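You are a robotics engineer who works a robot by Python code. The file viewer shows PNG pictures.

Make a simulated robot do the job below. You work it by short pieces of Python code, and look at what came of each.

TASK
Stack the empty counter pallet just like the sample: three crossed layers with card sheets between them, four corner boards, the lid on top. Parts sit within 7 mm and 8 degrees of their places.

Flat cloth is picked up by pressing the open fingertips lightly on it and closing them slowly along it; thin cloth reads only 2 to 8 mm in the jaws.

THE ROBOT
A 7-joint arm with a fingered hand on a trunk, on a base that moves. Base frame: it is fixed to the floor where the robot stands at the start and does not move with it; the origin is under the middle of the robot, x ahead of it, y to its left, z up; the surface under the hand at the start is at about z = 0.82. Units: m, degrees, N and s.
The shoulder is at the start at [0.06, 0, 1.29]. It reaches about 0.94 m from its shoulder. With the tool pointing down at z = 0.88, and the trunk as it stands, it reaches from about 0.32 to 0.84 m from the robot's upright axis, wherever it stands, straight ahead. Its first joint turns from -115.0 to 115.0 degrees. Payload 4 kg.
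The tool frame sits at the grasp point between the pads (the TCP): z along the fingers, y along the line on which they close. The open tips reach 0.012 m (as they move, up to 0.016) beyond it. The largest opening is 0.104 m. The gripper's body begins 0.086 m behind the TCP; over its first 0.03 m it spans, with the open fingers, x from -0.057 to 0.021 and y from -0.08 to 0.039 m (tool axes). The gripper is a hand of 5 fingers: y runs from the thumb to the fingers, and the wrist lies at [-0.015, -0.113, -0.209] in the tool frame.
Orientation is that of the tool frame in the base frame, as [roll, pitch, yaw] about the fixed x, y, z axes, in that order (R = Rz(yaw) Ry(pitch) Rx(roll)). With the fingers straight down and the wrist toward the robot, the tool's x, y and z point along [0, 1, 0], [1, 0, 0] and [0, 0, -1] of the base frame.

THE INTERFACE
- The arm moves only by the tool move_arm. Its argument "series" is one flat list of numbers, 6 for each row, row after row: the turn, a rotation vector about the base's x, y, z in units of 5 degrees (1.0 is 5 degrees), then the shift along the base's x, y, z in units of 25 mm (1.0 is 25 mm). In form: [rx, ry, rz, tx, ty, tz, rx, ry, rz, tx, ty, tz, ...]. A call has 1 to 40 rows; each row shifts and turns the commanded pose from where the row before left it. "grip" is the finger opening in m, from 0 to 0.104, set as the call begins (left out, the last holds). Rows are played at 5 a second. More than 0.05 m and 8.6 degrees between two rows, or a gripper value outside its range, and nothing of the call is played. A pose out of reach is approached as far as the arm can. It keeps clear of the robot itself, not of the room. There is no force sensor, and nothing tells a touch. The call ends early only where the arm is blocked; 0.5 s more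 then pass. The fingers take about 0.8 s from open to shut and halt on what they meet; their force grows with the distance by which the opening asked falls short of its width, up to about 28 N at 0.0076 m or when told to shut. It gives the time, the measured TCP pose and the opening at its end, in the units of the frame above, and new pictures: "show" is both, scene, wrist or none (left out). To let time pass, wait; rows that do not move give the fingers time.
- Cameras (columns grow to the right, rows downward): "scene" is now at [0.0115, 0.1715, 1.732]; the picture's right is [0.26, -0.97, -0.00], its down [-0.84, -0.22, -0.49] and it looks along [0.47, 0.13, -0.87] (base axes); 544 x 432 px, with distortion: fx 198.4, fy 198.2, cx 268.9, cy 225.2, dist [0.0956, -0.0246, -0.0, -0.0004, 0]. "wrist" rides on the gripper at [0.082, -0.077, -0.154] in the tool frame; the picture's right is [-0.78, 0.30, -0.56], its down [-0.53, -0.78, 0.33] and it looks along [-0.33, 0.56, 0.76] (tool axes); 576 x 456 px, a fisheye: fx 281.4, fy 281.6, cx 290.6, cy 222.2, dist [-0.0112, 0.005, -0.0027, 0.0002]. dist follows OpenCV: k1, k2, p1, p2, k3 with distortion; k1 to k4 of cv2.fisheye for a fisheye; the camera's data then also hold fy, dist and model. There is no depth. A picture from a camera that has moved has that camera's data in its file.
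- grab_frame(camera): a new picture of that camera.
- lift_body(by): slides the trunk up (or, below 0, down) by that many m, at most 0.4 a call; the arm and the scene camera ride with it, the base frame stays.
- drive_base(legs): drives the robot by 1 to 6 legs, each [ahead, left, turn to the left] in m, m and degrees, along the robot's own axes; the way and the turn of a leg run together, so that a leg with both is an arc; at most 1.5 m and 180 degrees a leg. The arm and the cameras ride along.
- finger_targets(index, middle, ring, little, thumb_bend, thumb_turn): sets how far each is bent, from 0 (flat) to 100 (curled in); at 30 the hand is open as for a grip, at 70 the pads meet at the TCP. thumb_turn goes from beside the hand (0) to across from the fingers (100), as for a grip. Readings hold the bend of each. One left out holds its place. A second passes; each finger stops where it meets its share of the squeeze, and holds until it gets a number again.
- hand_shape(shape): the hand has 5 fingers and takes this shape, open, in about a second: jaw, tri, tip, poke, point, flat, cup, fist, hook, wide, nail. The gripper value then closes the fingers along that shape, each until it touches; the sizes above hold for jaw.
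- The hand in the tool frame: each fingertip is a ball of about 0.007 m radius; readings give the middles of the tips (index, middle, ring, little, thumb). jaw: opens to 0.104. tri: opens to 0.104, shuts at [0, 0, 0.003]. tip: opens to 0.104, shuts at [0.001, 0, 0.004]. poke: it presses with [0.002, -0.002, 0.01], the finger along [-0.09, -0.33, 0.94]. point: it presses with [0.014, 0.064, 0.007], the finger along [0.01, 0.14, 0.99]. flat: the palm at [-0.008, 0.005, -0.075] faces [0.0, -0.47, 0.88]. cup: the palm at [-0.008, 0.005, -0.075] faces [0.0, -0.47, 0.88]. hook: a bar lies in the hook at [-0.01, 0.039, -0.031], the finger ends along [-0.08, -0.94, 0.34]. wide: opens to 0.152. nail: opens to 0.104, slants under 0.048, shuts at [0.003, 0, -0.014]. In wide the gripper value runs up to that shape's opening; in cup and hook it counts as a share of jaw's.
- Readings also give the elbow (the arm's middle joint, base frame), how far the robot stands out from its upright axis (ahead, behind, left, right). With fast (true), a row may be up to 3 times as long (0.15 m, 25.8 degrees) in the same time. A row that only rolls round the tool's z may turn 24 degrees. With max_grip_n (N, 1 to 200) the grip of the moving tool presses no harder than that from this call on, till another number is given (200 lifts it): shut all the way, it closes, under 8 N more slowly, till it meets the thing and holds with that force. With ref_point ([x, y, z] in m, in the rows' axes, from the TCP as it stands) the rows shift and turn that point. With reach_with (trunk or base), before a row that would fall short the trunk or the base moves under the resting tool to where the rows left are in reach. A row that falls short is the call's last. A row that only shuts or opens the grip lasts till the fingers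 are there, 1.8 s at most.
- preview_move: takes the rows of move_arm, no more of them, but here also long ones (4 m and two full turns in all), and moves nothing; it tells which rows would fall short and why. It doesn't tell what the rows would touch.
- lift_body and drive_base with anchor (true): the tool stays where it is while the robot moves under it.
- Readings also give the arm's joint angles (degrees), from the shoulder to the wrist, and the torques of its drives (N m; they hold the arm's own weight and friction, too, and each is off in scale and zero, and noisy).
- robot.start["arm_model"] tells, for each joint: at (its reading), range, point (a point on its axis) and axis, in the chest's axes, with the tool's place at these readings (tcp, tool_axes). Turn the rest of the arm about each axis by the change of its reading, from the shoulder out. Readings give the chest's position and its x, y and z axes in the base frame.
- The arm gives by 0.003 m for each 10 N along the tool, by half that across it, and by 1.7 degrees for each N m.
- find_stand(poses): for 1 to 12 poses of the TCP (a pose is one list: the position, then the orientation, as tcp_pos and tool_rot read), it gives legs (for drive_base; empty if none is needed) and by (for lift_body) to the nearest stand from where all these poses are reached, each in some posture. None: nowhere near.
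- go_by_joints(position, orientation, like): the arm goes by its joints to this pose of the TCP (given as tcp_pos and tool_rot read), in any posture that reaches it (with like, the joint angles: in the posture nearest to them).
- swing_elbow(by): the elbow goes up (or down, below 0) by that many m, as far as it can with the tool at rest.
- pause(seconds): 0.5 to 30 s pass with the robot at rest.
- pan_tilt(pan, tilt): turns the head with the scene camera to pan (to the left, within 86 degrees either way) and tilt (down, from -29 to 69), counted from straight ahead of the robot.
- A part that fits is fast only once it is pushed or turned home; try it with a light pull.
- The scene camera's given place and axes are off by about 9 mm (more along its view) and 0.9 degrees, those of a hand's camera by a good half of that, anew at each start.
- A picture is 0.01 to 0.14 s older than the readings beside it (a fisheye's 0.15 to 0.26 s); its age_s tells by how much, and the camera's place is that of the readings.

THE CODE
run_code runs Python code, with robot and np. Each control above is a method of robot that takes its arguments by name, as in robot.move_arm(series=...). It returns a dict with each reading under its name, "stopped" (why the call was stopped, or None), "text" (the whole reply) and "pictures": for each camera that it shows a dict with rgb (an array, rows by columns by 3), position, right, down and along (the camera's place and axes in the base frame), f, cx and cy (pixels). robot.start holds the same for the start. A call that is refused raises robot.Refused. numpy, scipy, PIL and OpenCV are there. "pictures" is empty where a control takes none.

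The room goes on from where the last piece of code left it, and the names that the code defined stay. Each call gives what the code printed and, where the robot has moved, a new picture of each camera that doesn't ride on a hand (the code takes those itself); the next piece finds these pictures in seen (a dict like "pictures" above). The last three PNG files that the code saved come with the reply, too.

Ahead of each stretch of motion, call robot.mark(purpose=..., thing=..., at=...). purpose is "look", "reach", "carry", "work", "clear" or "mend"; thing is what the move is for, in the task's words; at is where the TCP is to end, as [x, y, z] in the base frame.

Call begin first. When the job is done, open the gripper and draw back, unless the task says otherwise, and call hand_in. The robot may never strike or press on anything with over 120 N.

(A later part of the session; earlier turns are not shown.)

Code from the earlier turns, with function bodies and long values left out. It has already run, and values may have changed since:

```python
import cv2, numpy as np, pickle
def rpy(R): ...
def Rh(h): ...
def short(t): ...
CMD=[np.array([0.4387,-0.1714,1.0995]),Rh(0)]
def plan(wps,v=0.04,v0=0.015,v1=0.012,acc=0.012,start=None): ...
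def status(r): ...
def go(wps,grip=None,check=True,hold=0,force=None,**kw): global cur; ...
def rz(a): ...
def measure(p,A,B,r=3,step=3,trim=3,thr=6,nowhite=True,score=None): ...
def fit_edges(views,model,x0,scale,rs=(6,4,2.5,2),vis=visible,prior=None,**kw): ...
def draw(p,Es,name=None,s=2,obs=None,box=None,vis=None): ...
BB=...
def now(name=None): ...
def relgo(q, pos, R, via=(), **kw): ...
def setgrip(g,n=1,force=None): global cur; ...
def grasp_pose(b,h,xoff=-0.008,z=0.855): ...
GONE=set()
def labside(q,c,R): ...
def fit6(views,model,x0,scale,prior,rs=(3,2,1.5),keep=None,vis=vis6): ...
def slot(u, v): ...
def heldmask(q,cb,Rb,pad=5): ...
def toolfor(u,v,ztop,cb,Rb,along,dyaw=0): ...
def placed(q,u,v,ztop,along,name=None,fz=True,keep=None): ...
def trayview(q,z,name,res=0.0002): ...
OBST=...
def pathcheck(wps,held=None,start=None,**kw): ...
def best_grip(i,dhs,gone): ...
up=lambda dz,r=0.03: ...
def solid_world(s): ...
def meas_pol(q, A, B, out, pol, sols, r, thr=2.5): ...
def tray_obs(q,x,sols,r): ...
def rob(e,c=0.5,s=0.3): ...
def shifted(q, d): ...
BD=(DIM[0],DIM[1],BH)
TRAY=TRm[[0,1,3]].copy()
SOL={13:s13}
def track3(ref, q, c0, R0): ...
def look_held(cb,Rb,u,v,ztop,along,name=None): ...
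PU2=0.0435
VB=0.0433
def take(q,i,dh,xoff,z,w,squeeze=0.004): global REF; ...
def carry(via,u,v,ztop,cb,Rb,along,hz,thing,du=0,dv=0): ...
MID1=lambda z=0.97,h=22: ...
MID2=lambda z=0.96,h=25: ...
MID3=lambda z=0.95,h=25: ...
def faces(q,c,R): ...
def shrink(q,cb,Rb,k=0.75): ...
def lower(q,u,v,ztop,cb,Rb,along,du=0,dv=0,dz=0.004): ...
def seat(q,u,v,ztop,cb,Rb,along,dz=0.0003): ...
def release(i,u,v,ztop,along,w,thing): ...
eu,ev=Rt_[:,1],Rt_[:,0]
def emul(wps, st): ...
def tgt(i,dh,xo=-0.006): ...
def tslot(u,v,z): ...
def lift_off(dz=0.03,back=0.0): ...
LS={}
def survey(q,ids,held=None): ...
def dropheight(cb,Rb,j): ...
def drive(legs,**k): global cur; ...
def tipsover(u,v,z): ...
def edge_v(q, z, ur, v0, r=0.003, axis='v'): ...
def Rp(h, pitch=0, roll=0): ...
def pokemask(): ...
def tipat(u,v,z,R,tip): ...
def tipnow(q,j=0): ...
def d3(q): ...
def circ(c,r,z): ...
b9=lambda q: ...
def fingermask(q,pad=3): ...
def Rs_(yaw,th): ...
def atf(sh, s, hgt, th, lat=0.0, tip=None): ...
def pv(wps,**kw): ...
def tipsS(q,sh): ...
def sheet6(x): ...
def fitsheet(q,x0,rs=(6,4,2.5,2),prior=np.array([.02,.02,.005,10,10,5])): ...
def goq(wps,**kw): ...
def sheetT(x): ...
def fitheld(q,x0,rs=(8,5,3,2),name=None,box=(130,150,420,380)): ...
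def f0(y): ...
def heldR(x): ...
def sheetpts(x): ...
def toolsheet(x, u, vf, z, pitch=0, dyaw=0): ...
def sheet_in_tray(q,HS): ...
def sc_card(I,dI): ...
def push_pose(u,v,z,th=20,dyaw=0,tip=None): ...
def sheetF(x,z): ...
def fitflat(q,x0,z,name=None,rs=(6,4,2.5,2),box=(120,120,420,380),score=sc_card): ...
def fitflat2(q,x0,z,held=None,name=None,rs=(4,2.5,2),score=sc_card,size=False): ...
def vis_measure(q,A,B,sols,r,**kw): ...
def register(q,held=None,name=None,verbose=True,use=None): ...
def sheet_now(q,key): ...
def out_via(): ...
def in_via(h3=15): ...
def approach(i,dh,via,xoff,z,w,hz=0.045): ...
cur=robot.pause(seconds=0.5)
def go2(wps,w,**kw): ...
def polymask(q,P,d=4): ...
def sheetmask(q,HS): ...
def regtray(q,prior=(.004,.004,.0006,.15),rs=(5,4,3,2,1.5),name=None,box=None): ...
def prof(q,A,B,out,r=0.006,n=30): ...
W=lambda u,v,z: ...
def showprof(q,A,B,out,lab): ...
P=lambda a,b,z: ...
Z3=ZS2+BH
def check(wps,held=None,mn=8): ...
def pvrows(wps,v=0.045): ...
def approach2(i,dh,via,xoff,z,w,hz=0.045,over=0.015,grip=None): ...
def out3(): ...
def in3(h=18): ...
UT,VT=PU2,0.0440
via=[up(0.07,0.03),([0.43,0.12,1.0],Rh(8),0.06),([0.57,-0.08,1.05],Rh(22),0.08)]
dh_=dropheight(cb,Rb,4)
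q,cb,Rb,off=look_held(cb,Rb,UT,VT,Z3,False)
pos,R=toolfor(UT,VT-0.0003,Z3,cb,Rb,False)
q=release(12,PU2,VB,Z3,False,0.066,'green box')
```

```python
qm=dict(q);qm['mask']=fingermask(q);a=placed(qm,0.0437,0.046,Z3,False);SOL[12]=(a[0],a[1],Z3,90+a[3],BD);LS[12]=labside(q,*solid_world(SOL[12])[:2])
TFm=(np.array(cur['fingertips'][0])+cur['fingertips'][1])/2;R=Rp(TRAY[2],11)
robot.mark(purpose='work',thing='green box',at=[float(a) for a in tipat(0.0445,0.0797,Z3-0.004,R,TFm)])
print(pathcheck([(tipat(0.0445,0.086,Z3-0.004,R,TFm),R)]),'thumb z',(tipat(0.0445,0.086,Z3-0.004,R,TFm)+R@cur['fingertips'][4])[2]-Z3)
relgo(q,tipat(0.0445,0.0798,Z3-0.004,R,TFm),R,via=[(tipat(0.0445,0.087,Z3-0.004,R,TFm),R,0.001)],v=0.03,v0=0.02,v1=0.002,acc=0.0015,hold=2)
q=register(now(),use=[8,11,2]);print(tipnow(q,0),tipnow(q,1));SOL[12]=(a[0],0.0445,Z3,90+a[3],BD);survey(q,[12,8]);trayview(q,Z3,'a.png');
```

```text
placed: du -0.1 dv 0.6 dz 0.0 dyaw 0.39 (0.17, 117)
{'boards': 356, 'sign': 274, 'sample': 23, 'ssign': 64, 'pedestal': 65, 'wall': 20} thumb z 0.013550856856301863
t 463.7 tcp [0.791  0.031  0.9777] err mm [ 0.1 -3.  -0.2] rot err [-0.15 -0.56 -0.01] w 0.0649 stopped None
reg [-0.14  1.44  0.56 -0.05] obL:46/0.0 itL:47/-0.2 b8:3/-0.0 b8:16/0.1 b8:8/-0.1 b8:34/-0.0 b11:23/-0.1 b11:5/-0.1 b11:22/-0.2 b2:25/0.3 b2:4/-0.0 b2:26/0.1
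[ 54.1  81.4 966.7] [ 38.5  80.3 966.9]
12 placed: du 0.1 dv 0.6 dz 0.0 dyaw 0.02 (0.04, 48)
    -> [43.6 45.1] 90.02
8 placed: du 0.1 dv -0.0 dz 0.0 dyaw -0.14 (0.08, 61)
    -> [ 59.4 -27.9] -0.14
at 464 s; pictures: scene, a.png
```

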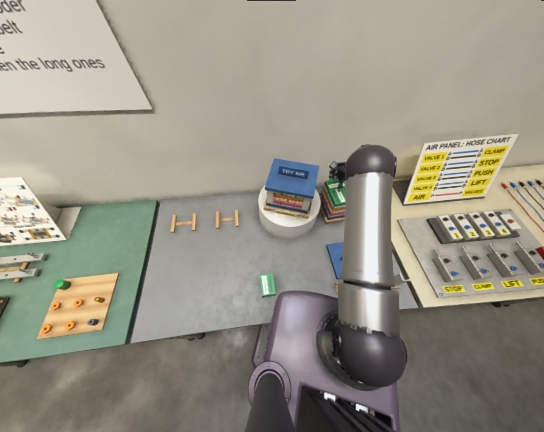

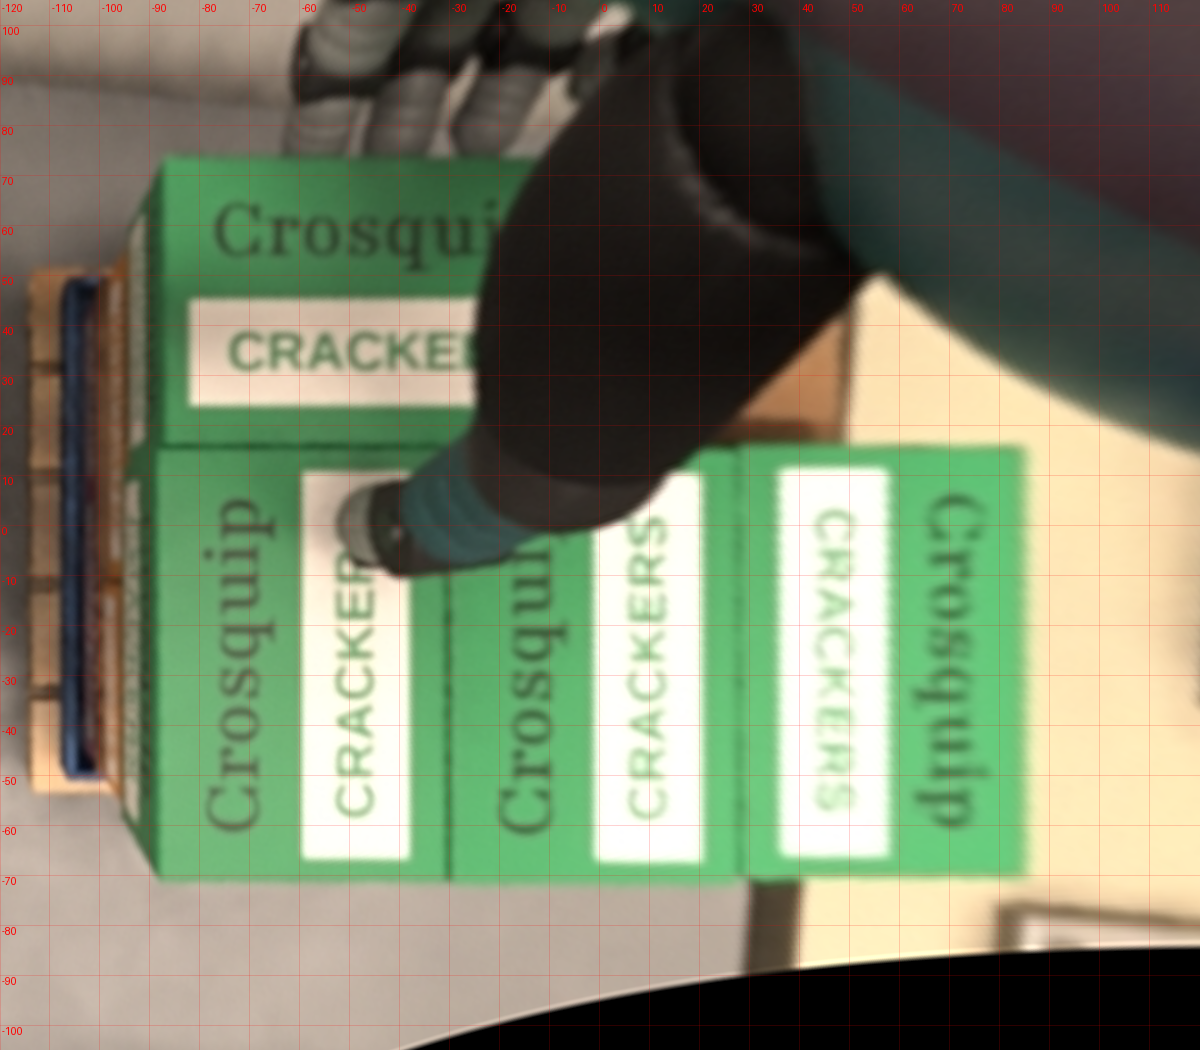

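```python
via=[(CMD[0]+ev*0.003+[0,0,0.012],CMD[1],0.004),(CMD[0]+[-0.01,0,0.05],CMD[1],0.025),([0.57,-0.08,1.03],Rh(40),0.08),([0.38,0.12,0.97],Rh(95),0.06)]
pos,R=grasp_pose(BB[6],BB[6][2]+90,-0.004,0.8574);print(pvrows(via+[(pos+[0,0,0.06],R,0.02),(pos+[0,0,0.045],R),(pos,R),(pos+[0,0,0.05],R)]))
q=approach2(6,90,via,-0.004,0.8574,0.074,over=0.015,grip=0.074);print(cur['joint angles'])
cb,Rb=take(q,6,90,-0.004,0.8574,0.074,0.005)
UT,VT=-0.0434,0.0443
via=[up(0.05,0.025),([0.38,0.12,0.98],Rh(95),0.06),([0.57,-0.09,1.05],Rh(40),0.08)]
q,cb,Rb=carry(via,UT,VT,Z3,cb,Rb,False,0.047,'green box',du=-0.002,dv=0.003)
cb,Rb=shrink(q,cb,Rb);dh_=dropheight(cb,Rb,4);print('drop',dh_)
q,cb,Rb,off=lower(q,UT,VT,Z3,cb,Rb,False,du=-0.003,dv=0.004,dz=dh_+0.005)
trayview(q,Z3,'b.png');print(cur['fingertips'])
```

```text
(21, 'every row is in reach | ')
path {'boards': 69, 'sign': 101, 'sample': 21, 'ssign': 61, 'pedestal': 50, 'wall': 22}
t 468.1 tcp [0.2638 0.2301 0.9042] err mm [-1.3 -3.2  1.8] rot err [0.05 0.13 0.07] w 0.0713 stopped None
box 6 [ 0.2682  0.2332 23.138 ] [-0.8 -1.2] (0.29, 124)
[23.0, 86.4, 47.1, 129.2, -117.6, 18.3, 0.1]
clear (9000, None)
t 470.0 tcp [0.2645 0.2317 0.8573] err mm [-1.1 -4.1  0.8] rot err [ 0.52  0.1  -0.01] w 0.0713 stopped None
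box in tool [-6.2  0.1 -2.4] (0.24, 110) err [-0.6 -0.7 -1. ]
gripped [-6.2  0.1 -2.4] [0.3  0.16 0.09] (0.25, 110)
t 471.5 tcp [0.2644 0.232  0.8577] err mm [-1.2 -3.8  1.2] rot err [ 0.48  0.19 -0.01] w 0.0517 stopped None
[50.0, 50.0, 50.0, 55.0, 50.0, 100.0] [[0.0064, 0.033, 0.0038], [-0.0106, 0.033, 0.0041], [-0.0286, 0.0332, -0.0005], [-0.0422, 0.0291, -0.0122], [0.0009, -0.0348, 0.0021]]
path {'boards': 74, 'sign': 101, 'sample': 55, 'ssign': 150, 'pedestal': 59, 'wall': 29}
t 476.2 tcp [ 0.8361 -0.0455  1.019 ] err mm [-1.7 -4.1  0.6] rot err [ 0.28 -0.42 -0.22] w 0.0533 stopped None
track mm [-5.2 -1.5 -2. ] deg [0.03 2.67 1.16] ncc 0.84 5524
reg [-1.04  1.71  0.99 -0.12] b8:7/-0.0 b8:33/0.0 b8:8/-0.1 b8:33/0.0 b11:7/-0.1 b11:31/0.2 b11:8/-0.0 b11:32/-0.0 b2:3/0.2 b2:30/0.0 b2:7/-0.1 b2:19/-0.1 b12:7/-0.2 b12:32/0.1 b12:6/0.0 b12:30/-0.2
off mm [-2.5  2.9 47.8] [-0.73 -2.51 -1.28] [[0.0064, 0.033, 0.0038], [-0.0106, 0.033, 0.0041], [-0.0286, 0.0332, -0.0005], [-0.0422, 0.0291, -0.0122], [0.0005, -0.0372, 0.0037]]
slip mm,deg [-0.05  0.07 -0.02] ncc 0.92
drop 0.012953158566049935
t 477.5 tcp [ 0.8388 -0.046   0.9876] err mm [-0.  -4.5 -0.7] rot err [ 0.04 -0.25 -0.42] w 0.0533 stopped None
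slip mm,deg [-0.01 -0.01  0.06] ncc 0.91
reg [ 0.4   1.06  1.65 -0.06] b8:9/0.1 b8:39/0.2 b8:10/-0.1 b8:39/0.1 b11:8/-0.1 b11:36/0.3 b11:9/0.1 b11:37/0.1 b2:34/-0.1 b2:8/-0.2 b2:22/-0.1 b12:8/-0.2 b12:37/-0.0 b12:7/0.1 b12:35/-0.2
off mm [-3.4  4.9 17.9] [ 0.24  0.06 -0.22]
[[0.0064, 0.033, 0.0038], [-0.0106, 0.033, 0.0041], [-0.0286, 0.0332, -0.0005], [-0.0422, 0.0291, -0.0122], [0.0005, -0.0372, 0.0037]]
at 477 s; pictures: scene, a.png, b.png
```

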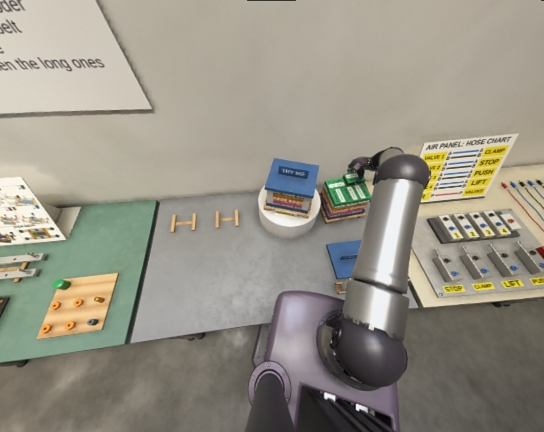

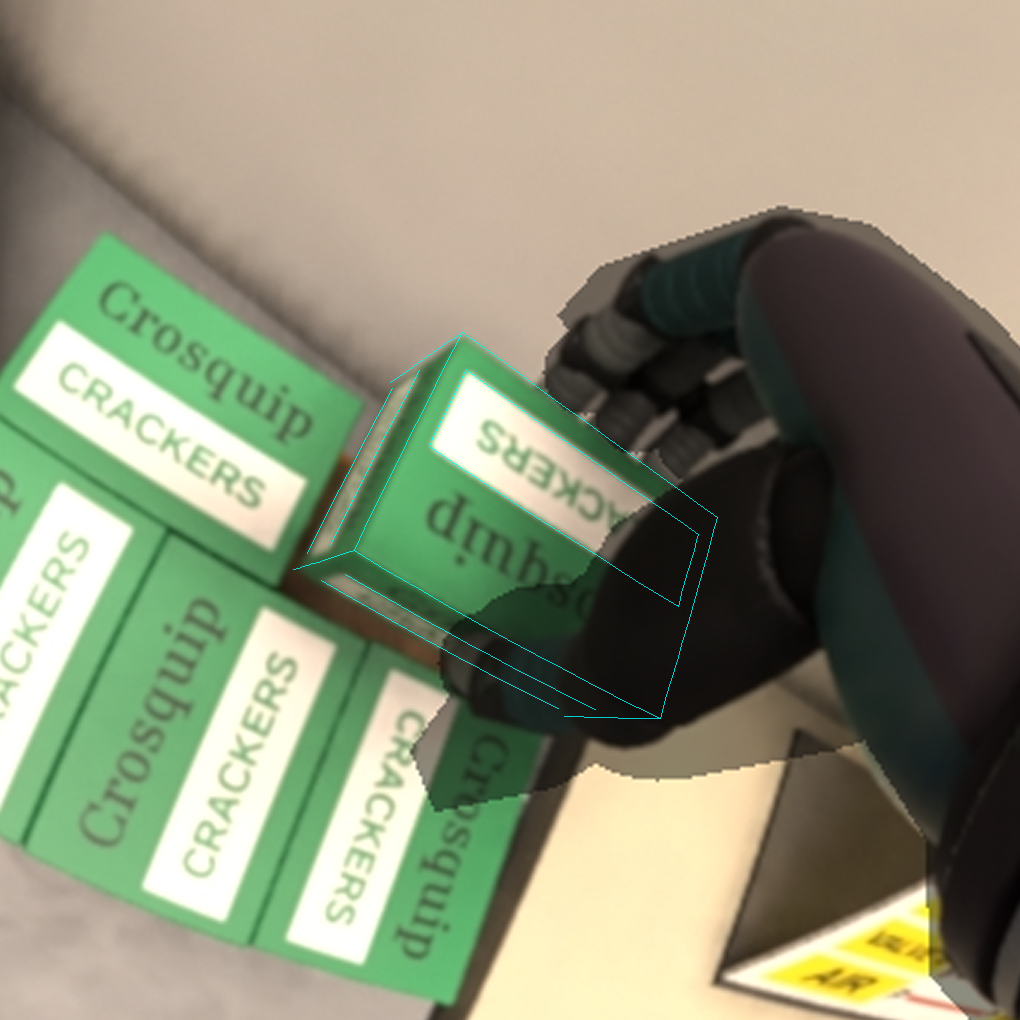

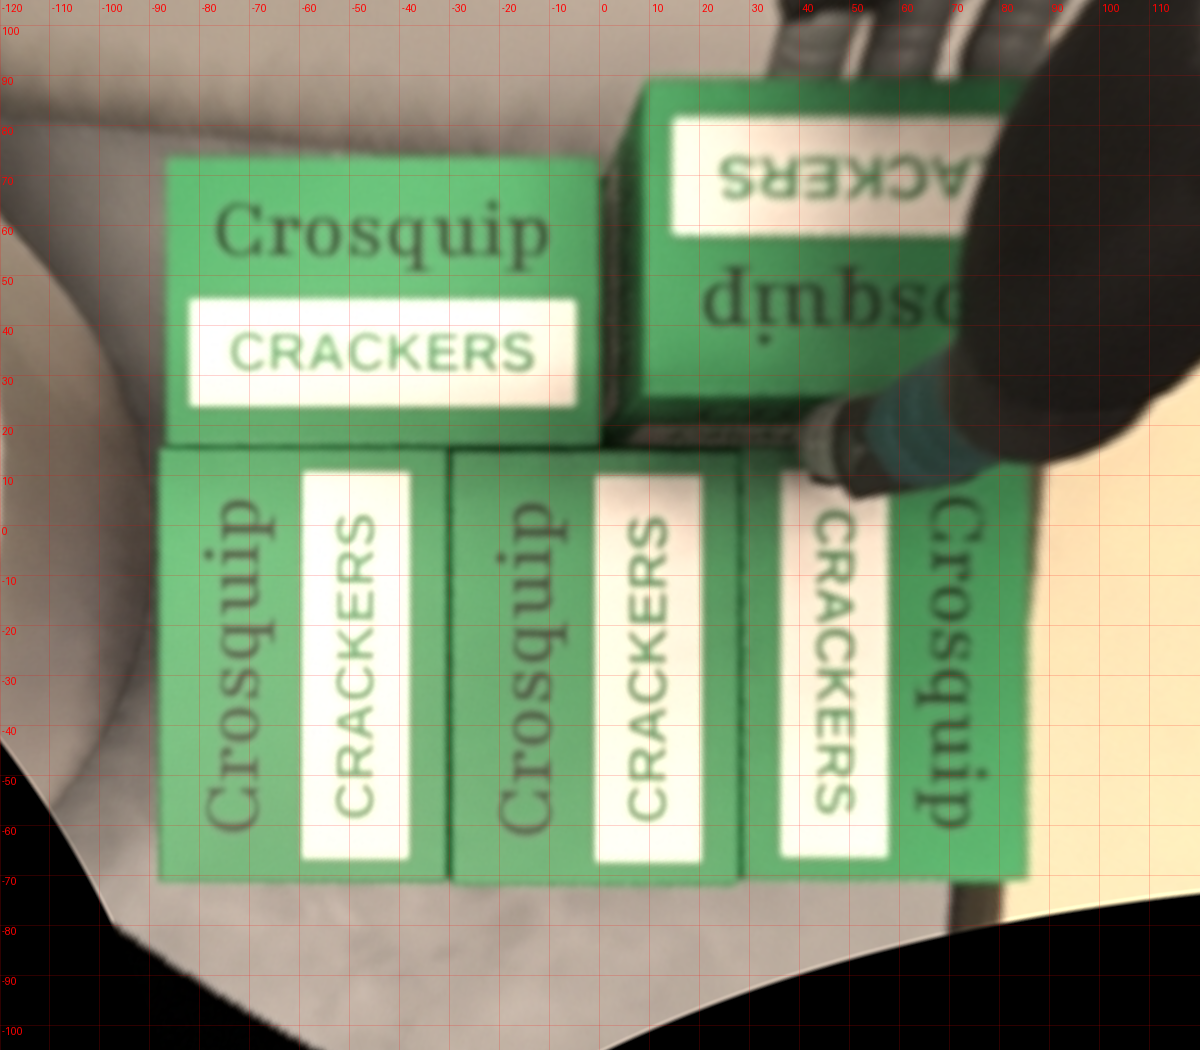

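```python
import inspect
robot.mark(purpose='carry',thing='green box',at=[float(a) for a in CMD[0]-[0,0,0.005]])
pos,R=toolfor(UT,VT-0.0005,Z3,cb,Rb,False)
print(pos,q['tt'],np.round(rpy(R),1),np.round(rpy(q['tR']),1))
relgo(q,pos+[0,0,0.0145],R,v=0.002,v0=0.002,v1=0.002,hold=2)
q,cb,Rb,off=look_held(cb,Rb,UT,VT,Z3,False,'a.png')
```

```text
[ 0.8335 -0.0444  0.9716] [ 0.8398 -0.0451  0.9895] [180.    2.  117.5] [-179.8    2.1  117.3]
t 478.9 tcp [ 0.8333 -0.0452  0.9877] err mm [ 0.8 -4.4  2.8] rot err [-0.06 -0.38  0.08] w 0.0533 stopped None
slip mm,deg [-0.29  0.15 -0.38] ncc 0.92
reg [-0.74  1.44  0.27 -0.01] b8:9/0.0 b8:39/0.1 b8:10/-0.1 b8:40/0.1 b11:35/0.2 b11:9/0.1 b11:37/0.1 b2:31/-0.0 b2:8/0.2 b2:21/-0.2 b12:8/-0.0 b12:36/-0.1 b12:34/0.0
off mm [-1.5  0.9 15.3] [-0.03  0.13  0.73]
at 479 s; pictures: scene, a.png
```

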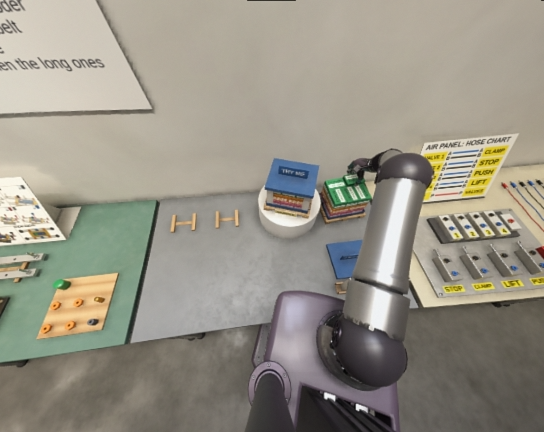

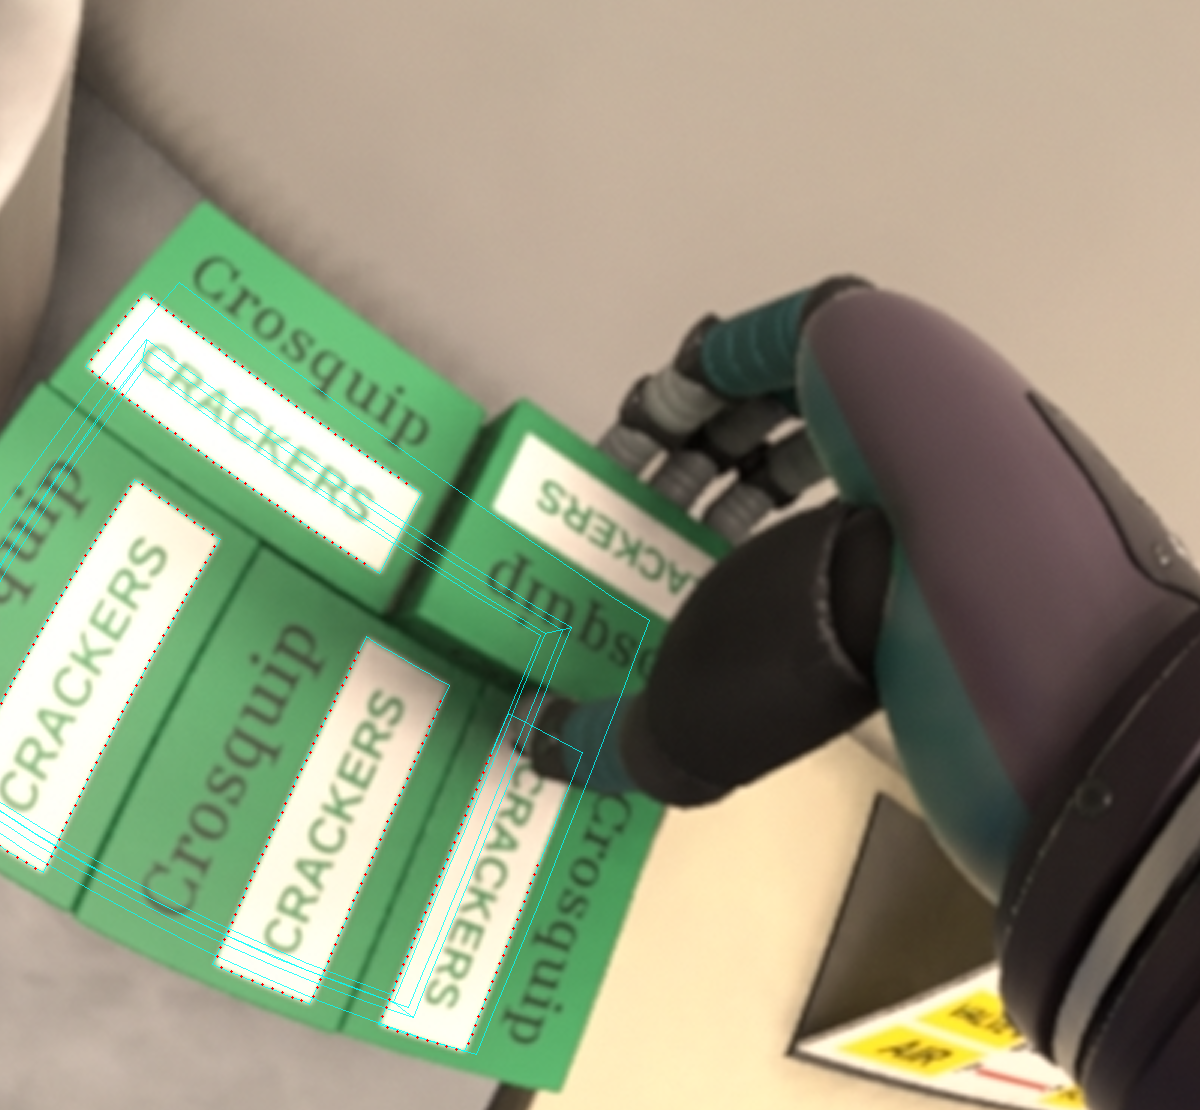

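```python
for j in range(5):
    p=tipnow(q,j); print(j,np.round(p*1000,1))
print(Z3)
print({k:np.round(v[:4],4) for k,v in SOL.items()})
```

```text
0 [-32200.  79200. 982800.]
1 [-49200.  79700. 983200.]
2 [-67000.  80400. 988400.]
3 [ -80300.   76600. 1000600.]
4 [-41100.  10300. 983400.]
0.9737999999999999
{13: array([ 0.0581, -0.0298,  0.8904, -0.0195]), 10: array([-0.0002, -0.031 ,  0.8904,  0.0441]), 3: array([-0.0588, -0.0293,  0.8904,  0.287 ]), 4: array([ 0.0435,  0.0432,  0.8904, 89.9015]), 9: array([-0.0439,  0.0422,  0.8904, 89.8953]), 's1': array([ 0.0026, -0.0022,  0.8924, -0.1453]), 14: array([ 0.0574,  0.029 ,  0.9321, -0.3296]), 1: array([-0.0005,  0.0303,  0.9321,  0.    ]), 0: array([ 0.0447, -0.0443,  0.9321, 90.4352]), 7: array([-0.0582,  0.03  ,  0.9321,  0.    ]), 5: array([-0.0435, -0.0438,  0.9321, 89.8   ]), 's2': array([ 0.0008, -0.0009,  0.9341, -1.1   ]), 8: array([ 0.0594, -0.0279,  0.9738, -0.1411]), 11: array([ 0.0009, -0.0287,  0.9738, -0.1027]), 2: array([-0.0573, -0.0278,  0.9738, -0.1362]), 12: array([ 0.0436,  0.0451,  0.9738, 90.0233])}
at 479 s; pictures: none, as the robot has not moved
```

```python
go([(CMD[0]+0.0012*np.r_[eu[:2],0]-0.0005*np.r_[ev[:2],0]-[0,0,0.0015],CMD[1])],v=0.002,v0=0.002,v1=0.002,hold=2)
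q,cb,Rb,off=look_held(cb,Rb,UT,VT,Z3,False)
print(tipnow(q,4))
```

```text
t 479.6 tcp [ 0.8329 -0.045   0.9876] err mm [ 1.4 -5.   4.2] rot err [-0.15 -0.42  0.08] w 0.0533 stopped None
slip mm,deg [ 0.16 -0.03  0.05] ncc 0.92
reg [-1.21  1.67  0.12 -0.02] b8:9/-0.1 b8:39/-0.2 b8:10/-0.3 b8:40/0.1 b11:35/0.2 b11:9/0.1 b11:37/0.0 b2:31/0.1 b2:8/0.2 b2:21/-0.2 b12:8/0.0 b12:36/0.1 b12:34/0.2
off mm [-1.5  0.9 15.1] [-0.01  0.2   0.67]
[-41.2  10.3 983.2]
at 480 s; pictures: scene
```

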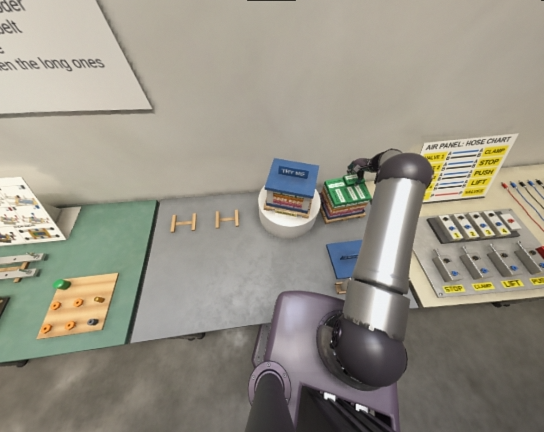

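```python
go([(CMD[0]+[0,0,0.0035],CMD[1])],v=0.002,v0=0.002,v1=0.002,hold=2)
q,cb,Rb,off=look_held(cb,Rb,UT,VT,Z3,False)
print(tipnow(q,4))
```

```text
t 480.5 tcp [ 0.8311 -0.0434  0.987 ] err mm [-0.4 -3.4  0.1] rot err [ 0.03 -0.33 -0.02] w 0.0537 stopped None
slip mm,deg [ 0.32 -0.06  0.48] ncc 0.91
reg [-2.42  2.1   0.78  0.04] b8:9/-0.0 b8:39/0.1 b8:10/-0.2 b8:40/0.2 b11:35/0.3 b11:9/0.2 b11:37/0.0 b2:30/-0.0 b2:8/0.2 b2:21/-0.1 b12:8/-0.1 b12:36/-0.1 b12:34/-0.0
off mm [-0.1  0.2 15.6] [-0.05  0.13  0.29]
[-39.    9.4 983.9]
at 481 s; pictures: scene
```

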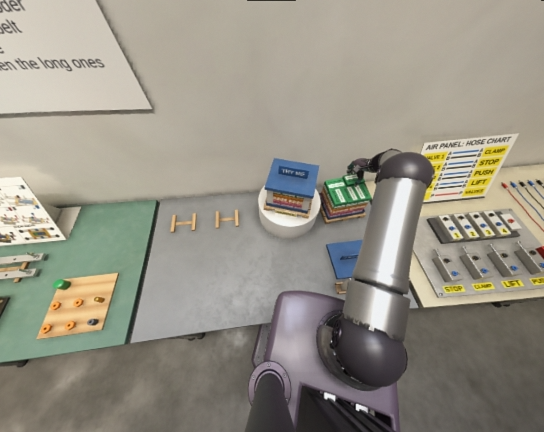

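```python
q=release(6,-PU2,VB,Z3,False,0.066,'green box')
print(LS)
```

```text
t 481.6 tcp [ 0.8311 -0.0434  0.9868] err mm [-0.4 -3.4 -0.1] rot err [-0.1  -0.51 -0.02] w 0.0697 stopped None
[44.0, 44.0, 45.0, 44.0, 43.0, 99.0] [[0.0057, 0.0392, 0.0039], [-0.0107, 0.0401, 0.0045], [-0.0286, 0.0404, 0.0], [-0.0439, 0.0421, -0.0128], [-0.0003, -0.0433, 0.0032]]
reg [-1.92  2.26  0.36  0.03] b8:9/0.0 b8:39/-0.1 b8:10/-0.1 b8:40/0.0 b11:8/-0.3 b11:36/0.3 b11:9/0.1 b11:38/-0.2 b2:28/0.1 b2:8/0.5 b2:21/-0.1 b12:8/-0.0 b12:37/0.3 b12:8/0.5 b12:35/0.1 sB:7/1.1
placed: du -0.7 dv 1.9 dz -0.0 dyaw -0.14 (0.16, 119)
{13: 1, 10: -1, 3: -1, 4: 1, 9: 1, 0: 1, 7: -1, 14: 1, 1: -1, 5: 1, 8: -1, 11: -1, 2: 1, 12: 1}
at 482 s; pictures: scene, a.png
```

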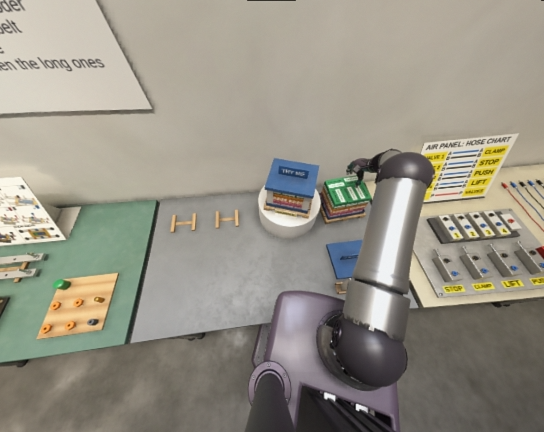

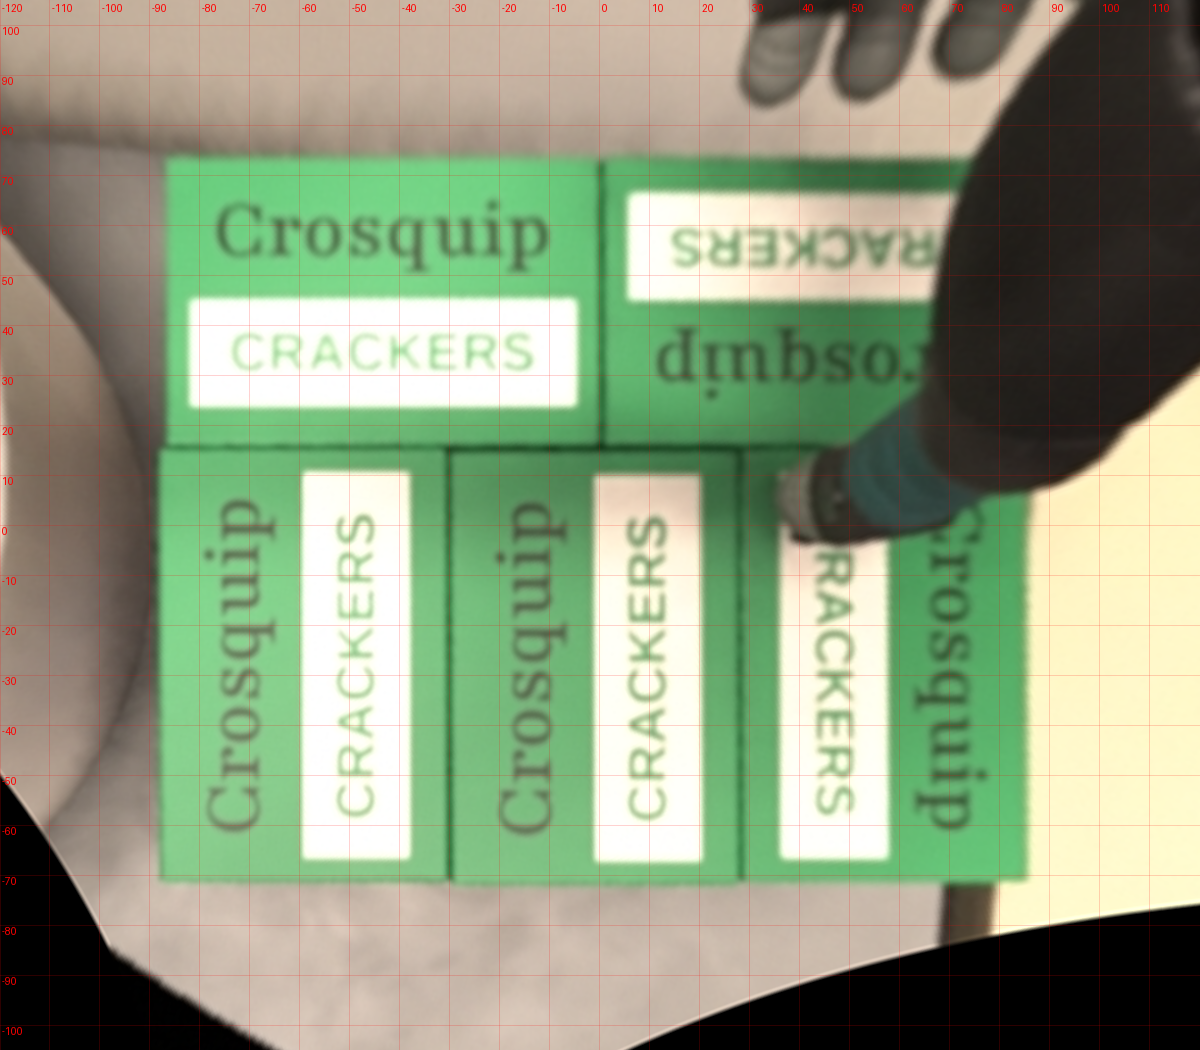

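```python
c6=np.r_[slot(SOL[6][0],SOL[6][1]),Z3];print(SOL[6])
LS[6]=labside(q,c6,rz(TRAY[2]+SOL[6][3]));print(LS[6])
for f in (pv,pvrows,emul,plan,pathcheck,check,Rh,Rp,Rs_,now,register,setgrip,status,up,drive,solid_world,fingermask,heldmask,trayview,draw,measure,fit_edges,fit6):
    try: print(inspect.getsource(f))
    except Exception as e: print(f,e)
print(OBST)
```

```text
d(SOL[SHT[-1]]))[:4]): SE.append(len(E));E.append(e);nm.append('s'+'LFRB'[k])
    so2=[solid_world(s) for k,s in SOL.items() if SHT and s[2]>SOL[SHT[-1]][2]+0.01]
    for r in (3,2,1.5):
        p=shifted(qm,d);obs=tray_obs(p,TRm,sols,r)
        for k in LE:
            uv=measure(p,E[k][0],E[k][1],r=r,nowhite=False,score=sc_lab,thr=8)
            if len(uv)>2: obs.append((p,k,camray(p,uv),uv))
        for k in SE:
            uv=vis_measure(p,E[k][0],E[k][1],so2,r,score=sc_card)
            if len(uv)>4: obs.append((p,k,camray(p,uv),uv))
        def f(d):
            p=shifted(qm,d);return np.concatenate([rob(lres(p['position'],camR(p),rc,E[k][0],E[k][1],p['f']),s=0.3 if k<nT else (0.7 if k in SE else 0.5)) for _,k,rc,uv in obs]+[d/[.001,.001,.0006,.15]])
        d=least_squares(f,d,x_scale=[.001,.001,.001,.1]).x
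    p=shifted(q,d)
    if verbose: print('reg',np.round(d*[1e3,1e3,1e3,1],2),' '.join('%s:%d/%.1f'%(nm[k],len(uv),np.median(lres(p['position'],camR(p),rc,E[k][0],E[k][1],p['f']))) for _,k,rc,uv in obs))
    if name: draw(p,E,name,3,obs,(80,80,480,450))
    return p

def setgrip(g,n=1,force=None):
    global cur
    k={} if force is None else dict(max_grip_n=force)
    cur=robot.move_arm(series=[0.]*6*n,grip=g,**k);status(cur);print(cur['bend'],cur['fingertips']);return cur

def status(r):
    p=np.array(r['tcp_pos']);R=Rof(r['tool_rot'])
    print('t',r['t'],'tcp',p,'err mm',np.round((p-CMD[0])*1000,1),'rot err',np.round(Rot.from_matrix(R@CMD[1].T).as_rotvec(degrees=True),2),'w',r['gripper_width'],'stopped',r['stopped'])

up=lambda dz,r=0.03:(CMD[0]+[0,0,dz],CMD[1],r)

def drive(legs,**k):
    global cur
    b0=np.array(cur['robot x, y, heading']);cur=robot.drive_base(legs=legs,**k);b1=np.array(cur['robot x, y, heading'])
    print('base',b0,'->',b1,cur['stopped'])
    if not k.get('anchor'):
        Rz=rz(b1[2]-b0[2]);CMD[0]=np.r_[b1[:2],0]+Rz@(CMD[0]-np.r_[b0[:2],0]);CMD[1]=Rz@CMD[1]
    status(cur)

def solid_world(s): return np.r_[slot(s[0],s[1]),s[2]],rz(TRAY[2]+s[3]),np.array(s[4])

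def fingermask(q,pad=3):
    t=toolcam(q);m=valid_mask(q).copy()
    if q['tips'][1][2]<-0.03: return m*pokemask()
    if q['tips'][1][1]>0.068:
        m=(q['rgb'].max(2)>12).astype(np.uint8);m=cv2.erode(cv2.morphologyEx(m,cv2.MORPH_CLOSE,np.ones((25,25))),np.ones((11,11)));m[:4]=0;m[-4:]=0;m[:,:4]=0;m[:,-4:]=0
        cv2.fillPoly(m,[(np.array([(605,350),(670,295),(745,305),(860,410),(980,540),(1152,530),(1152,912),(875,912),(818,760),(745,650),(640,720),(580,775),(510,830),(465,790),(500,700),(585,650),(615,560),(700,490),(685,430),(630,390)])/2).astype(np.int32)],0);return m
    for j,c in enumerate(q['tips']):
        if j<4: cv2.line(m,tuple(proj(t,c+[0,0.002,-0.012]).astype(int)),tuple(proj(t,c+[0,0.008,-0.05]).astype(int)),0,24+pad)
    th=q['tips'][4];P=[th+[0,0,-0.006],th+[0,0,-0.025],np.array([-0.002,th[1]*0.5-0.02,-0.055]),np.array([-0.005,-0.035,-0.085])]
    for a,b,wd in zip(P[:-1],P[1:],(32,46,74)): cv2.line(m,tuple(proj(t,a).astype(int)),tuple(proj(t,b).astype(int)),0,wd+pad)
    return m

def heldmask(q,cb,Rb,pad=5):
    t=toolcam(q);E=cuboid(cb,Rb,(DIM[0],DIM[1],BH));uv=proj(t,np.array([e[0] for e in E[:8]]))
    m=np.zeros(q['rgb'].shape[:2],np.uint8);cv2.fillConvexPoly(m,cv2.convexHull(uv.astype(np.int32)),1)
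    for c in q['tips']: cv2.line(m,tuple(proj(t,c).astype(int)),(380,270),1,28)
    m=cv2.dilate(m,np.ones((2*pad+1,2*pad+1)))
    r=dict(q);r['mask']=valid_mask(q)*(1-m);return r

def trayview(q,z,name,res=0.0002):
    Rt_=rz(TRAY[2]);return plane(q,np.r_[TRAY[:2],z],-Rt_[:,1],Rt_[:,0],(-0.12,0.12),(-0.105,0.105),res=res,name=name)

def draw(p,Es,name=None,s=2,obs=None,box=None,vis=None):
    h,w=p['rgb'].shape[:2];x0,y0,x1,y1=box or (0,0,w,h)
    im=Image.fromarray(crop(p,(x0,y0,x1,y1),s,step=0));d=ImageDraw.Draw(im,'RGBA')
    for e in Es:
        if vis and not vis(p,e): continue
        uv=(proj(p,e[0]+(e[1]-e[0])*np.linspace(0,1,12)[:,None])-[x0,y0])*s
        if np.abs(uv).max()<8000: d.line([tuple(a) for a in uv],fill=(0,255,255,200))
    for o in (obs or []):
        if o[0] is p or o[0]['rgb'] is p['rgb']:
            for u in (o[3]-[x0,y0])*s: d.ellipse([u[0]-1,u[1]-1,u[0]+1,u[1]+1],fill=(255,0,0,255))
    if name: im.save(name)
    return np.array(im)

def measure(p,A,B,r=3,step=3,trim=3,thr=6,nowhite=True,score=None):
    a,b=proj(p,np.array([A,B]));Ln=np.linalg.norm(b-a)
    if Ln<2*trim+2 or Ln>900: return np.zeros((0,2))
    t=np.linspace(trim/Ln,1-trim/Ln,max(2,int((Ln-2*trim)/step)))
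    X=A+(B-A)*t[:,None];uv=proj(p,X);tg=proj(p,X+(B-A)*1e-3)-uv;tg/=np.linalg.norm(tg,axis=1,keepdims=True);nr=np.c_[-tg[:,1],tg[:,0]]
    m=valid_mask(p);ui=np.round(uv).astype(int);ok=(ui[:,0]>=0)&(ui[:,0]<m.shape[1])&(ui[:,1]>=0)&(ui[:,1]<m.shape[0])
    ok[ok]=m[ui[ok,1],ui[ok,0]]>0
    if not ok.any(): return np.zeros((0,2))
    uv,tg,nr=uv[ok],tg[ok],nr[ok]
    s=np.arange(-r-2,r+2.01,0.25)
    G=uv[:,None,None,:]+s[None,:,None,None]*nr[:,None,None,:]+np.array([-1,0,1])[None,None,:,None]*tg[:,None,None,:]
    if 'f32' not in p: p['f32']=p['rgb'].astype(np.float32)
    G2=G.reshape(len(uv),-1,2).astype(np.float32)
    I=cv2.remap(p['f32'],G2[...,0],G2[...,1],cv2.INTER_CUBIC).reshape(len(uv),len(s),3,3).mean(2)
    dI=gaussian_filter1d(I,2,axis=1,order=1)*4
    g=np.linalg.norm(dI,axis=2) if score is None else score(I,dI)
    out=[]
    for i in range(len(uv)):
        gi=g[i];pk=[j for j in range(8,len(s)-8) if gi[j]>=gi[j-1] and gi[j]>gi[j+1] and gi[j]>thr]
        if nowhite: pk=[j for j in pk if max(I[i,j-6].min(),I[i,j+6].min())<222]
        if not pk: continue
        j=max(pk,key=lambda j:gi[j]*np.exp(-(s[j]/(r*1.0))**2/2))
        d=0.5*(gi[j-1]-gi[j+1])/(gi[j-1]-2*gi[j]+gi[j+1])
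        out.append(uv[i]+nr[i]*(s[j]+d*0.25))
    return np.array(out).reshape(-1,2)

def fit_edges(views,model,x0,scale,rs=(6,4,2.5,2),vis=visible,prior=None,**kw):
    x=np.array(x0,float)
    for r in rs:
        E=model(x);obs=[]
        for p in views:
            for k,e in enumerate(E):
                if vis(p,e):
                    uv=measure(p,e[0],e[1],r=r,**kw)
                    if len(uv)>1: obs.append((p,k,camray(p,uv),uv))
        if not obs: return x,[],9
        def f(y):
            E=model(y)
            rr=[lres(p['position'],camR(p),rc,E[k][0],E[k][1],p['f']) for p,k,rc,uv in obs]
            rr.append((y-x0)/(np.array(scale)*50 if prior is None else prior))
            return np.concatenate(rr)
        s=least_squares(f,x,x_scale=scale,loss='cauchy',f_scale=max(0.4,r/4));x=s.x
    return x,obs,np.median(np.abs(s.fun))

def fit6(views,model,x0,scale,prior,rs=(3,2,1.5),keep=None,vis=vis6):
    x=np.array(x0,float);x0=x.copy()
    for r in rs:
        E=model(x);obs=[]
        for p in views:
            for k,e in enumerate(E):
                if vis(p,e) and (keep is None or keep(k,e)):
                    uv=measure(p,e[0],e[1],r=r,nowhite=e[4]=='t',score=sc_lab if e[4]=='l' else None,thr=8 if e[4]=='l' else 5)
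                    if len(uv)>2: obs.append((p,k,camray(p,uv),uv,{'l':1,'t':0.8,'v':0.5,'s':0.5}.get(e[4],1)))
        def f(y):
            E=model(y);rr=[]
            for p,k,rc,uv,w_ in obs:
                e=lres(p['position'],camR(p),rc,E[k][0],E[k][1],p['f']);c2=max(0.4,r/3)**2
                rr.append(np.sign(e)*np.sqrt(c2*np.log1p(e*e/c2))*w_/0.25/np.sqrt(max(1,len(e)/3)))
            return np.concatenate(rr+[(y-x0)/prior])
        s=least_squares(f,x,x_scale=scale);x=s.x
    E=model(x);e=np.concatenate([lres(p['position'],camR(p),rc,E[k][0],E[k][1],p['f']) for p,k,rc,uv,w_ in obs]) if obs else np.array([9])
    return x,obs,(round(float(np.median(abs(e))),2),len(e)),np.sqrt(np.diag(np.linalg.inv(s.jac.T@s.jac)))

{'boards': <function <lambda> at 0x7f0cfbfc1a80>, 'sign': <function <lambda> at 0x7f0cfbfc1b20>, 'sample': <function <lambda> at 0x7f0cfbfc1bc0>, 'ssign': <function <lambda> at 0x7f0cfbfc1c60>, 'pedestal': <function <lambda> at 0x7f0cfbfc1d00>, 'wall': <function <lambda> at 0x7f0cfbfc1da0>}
at 482 s; pictures: none, as the robot has not moved
```

```python
am=robot.start['arm_model'];print(am)
BC=np.array([(0.331,-0.080),(0.3535,-0.140),(0.376,-0.200),(0.398,-0.260)]);RY=21
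def tryp(pos,R,via=True):
    w=[(CMD[0]+[0,0,0.08],CMD[1])]
    w+=[(np.array([0.55,-0.12,1.12]),CMD[1])] if via else []
    w+=[(np.array(pos)+[0,0,0.14],R),(np.array(pos),R)]
    t=short(pv(w));return 'ok' if 'every row' in t else t[:230]
for h in (21,111,-69):
    for k in range(4):
        print(h,k,tryp([*BC[k],0.945],Rh(h)))
```

```text
{'at': [17.48, 25.64, -20.04, 124.86, -84.95, -27.87, 59.48], 'range': [[-112.0, 112.0], [-18.0, 155.0], [-147.0, 147.0], [2.0, 152.0], [-164.0, 164.0], [-115.0, 115.0], [-172.0, 172.0]], 'point': [[0.0587, -0.0001, -0.0998], [0.0586, -0.0001, 0.0002], [0.1018, -0.0138, 0.0949], [0.2027, -0.0457, 0.3159], [0.2412, -0.0908, 0.2208], [0.3229, -0.1866, 0.0189], [0.3651, -0.1866, -0.037]], 'axis': [[0.0011, 0.0001, -1.0], [0.3003, 0.9538, 0.0004], [0.4118, -0.1301, 0.902], [0.577, 0.8033, -0.1476], [0.3435, -0.4026, -0.8485], [-0.6874, 0.5079, -0.5192], [0.6028, 0.0001, -0.7979]], 'slides': [False, False, False, False, False, False, False], 'tcp': [0.4367, -0.1715, -0.1902], 'tool_axes': [[0.0, 1.0, 0.0001], [1.0, 0.0, 0.0012], [0.0012, 0.0001, -1.0]]}
21 0 would fall short: row 4 (row 4: the arm would meet the robot's body; short by 0.076 m and 0.0 degrees; the last pose is in reach with the trunk moved by -0.1 m; with reach_with the robot looks for a place from which the rows are i
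21 1 ok
21 2 ok
21 3 ok
111 0 ok
111 1 ok
111 2 ok
111 3 ok
-69 0 would fall short: row 3 (row 3: joint 4 at its end (1 is at the shoulder); short by 0.015 m and 5.0 degrees; another posture of the arm reaches the last pose; with reach_with the robot looks for a place from which the rows are in 
-69 1 ok
-69 2 ok
-69 3 ok
at 482 s; pictures: scene
```

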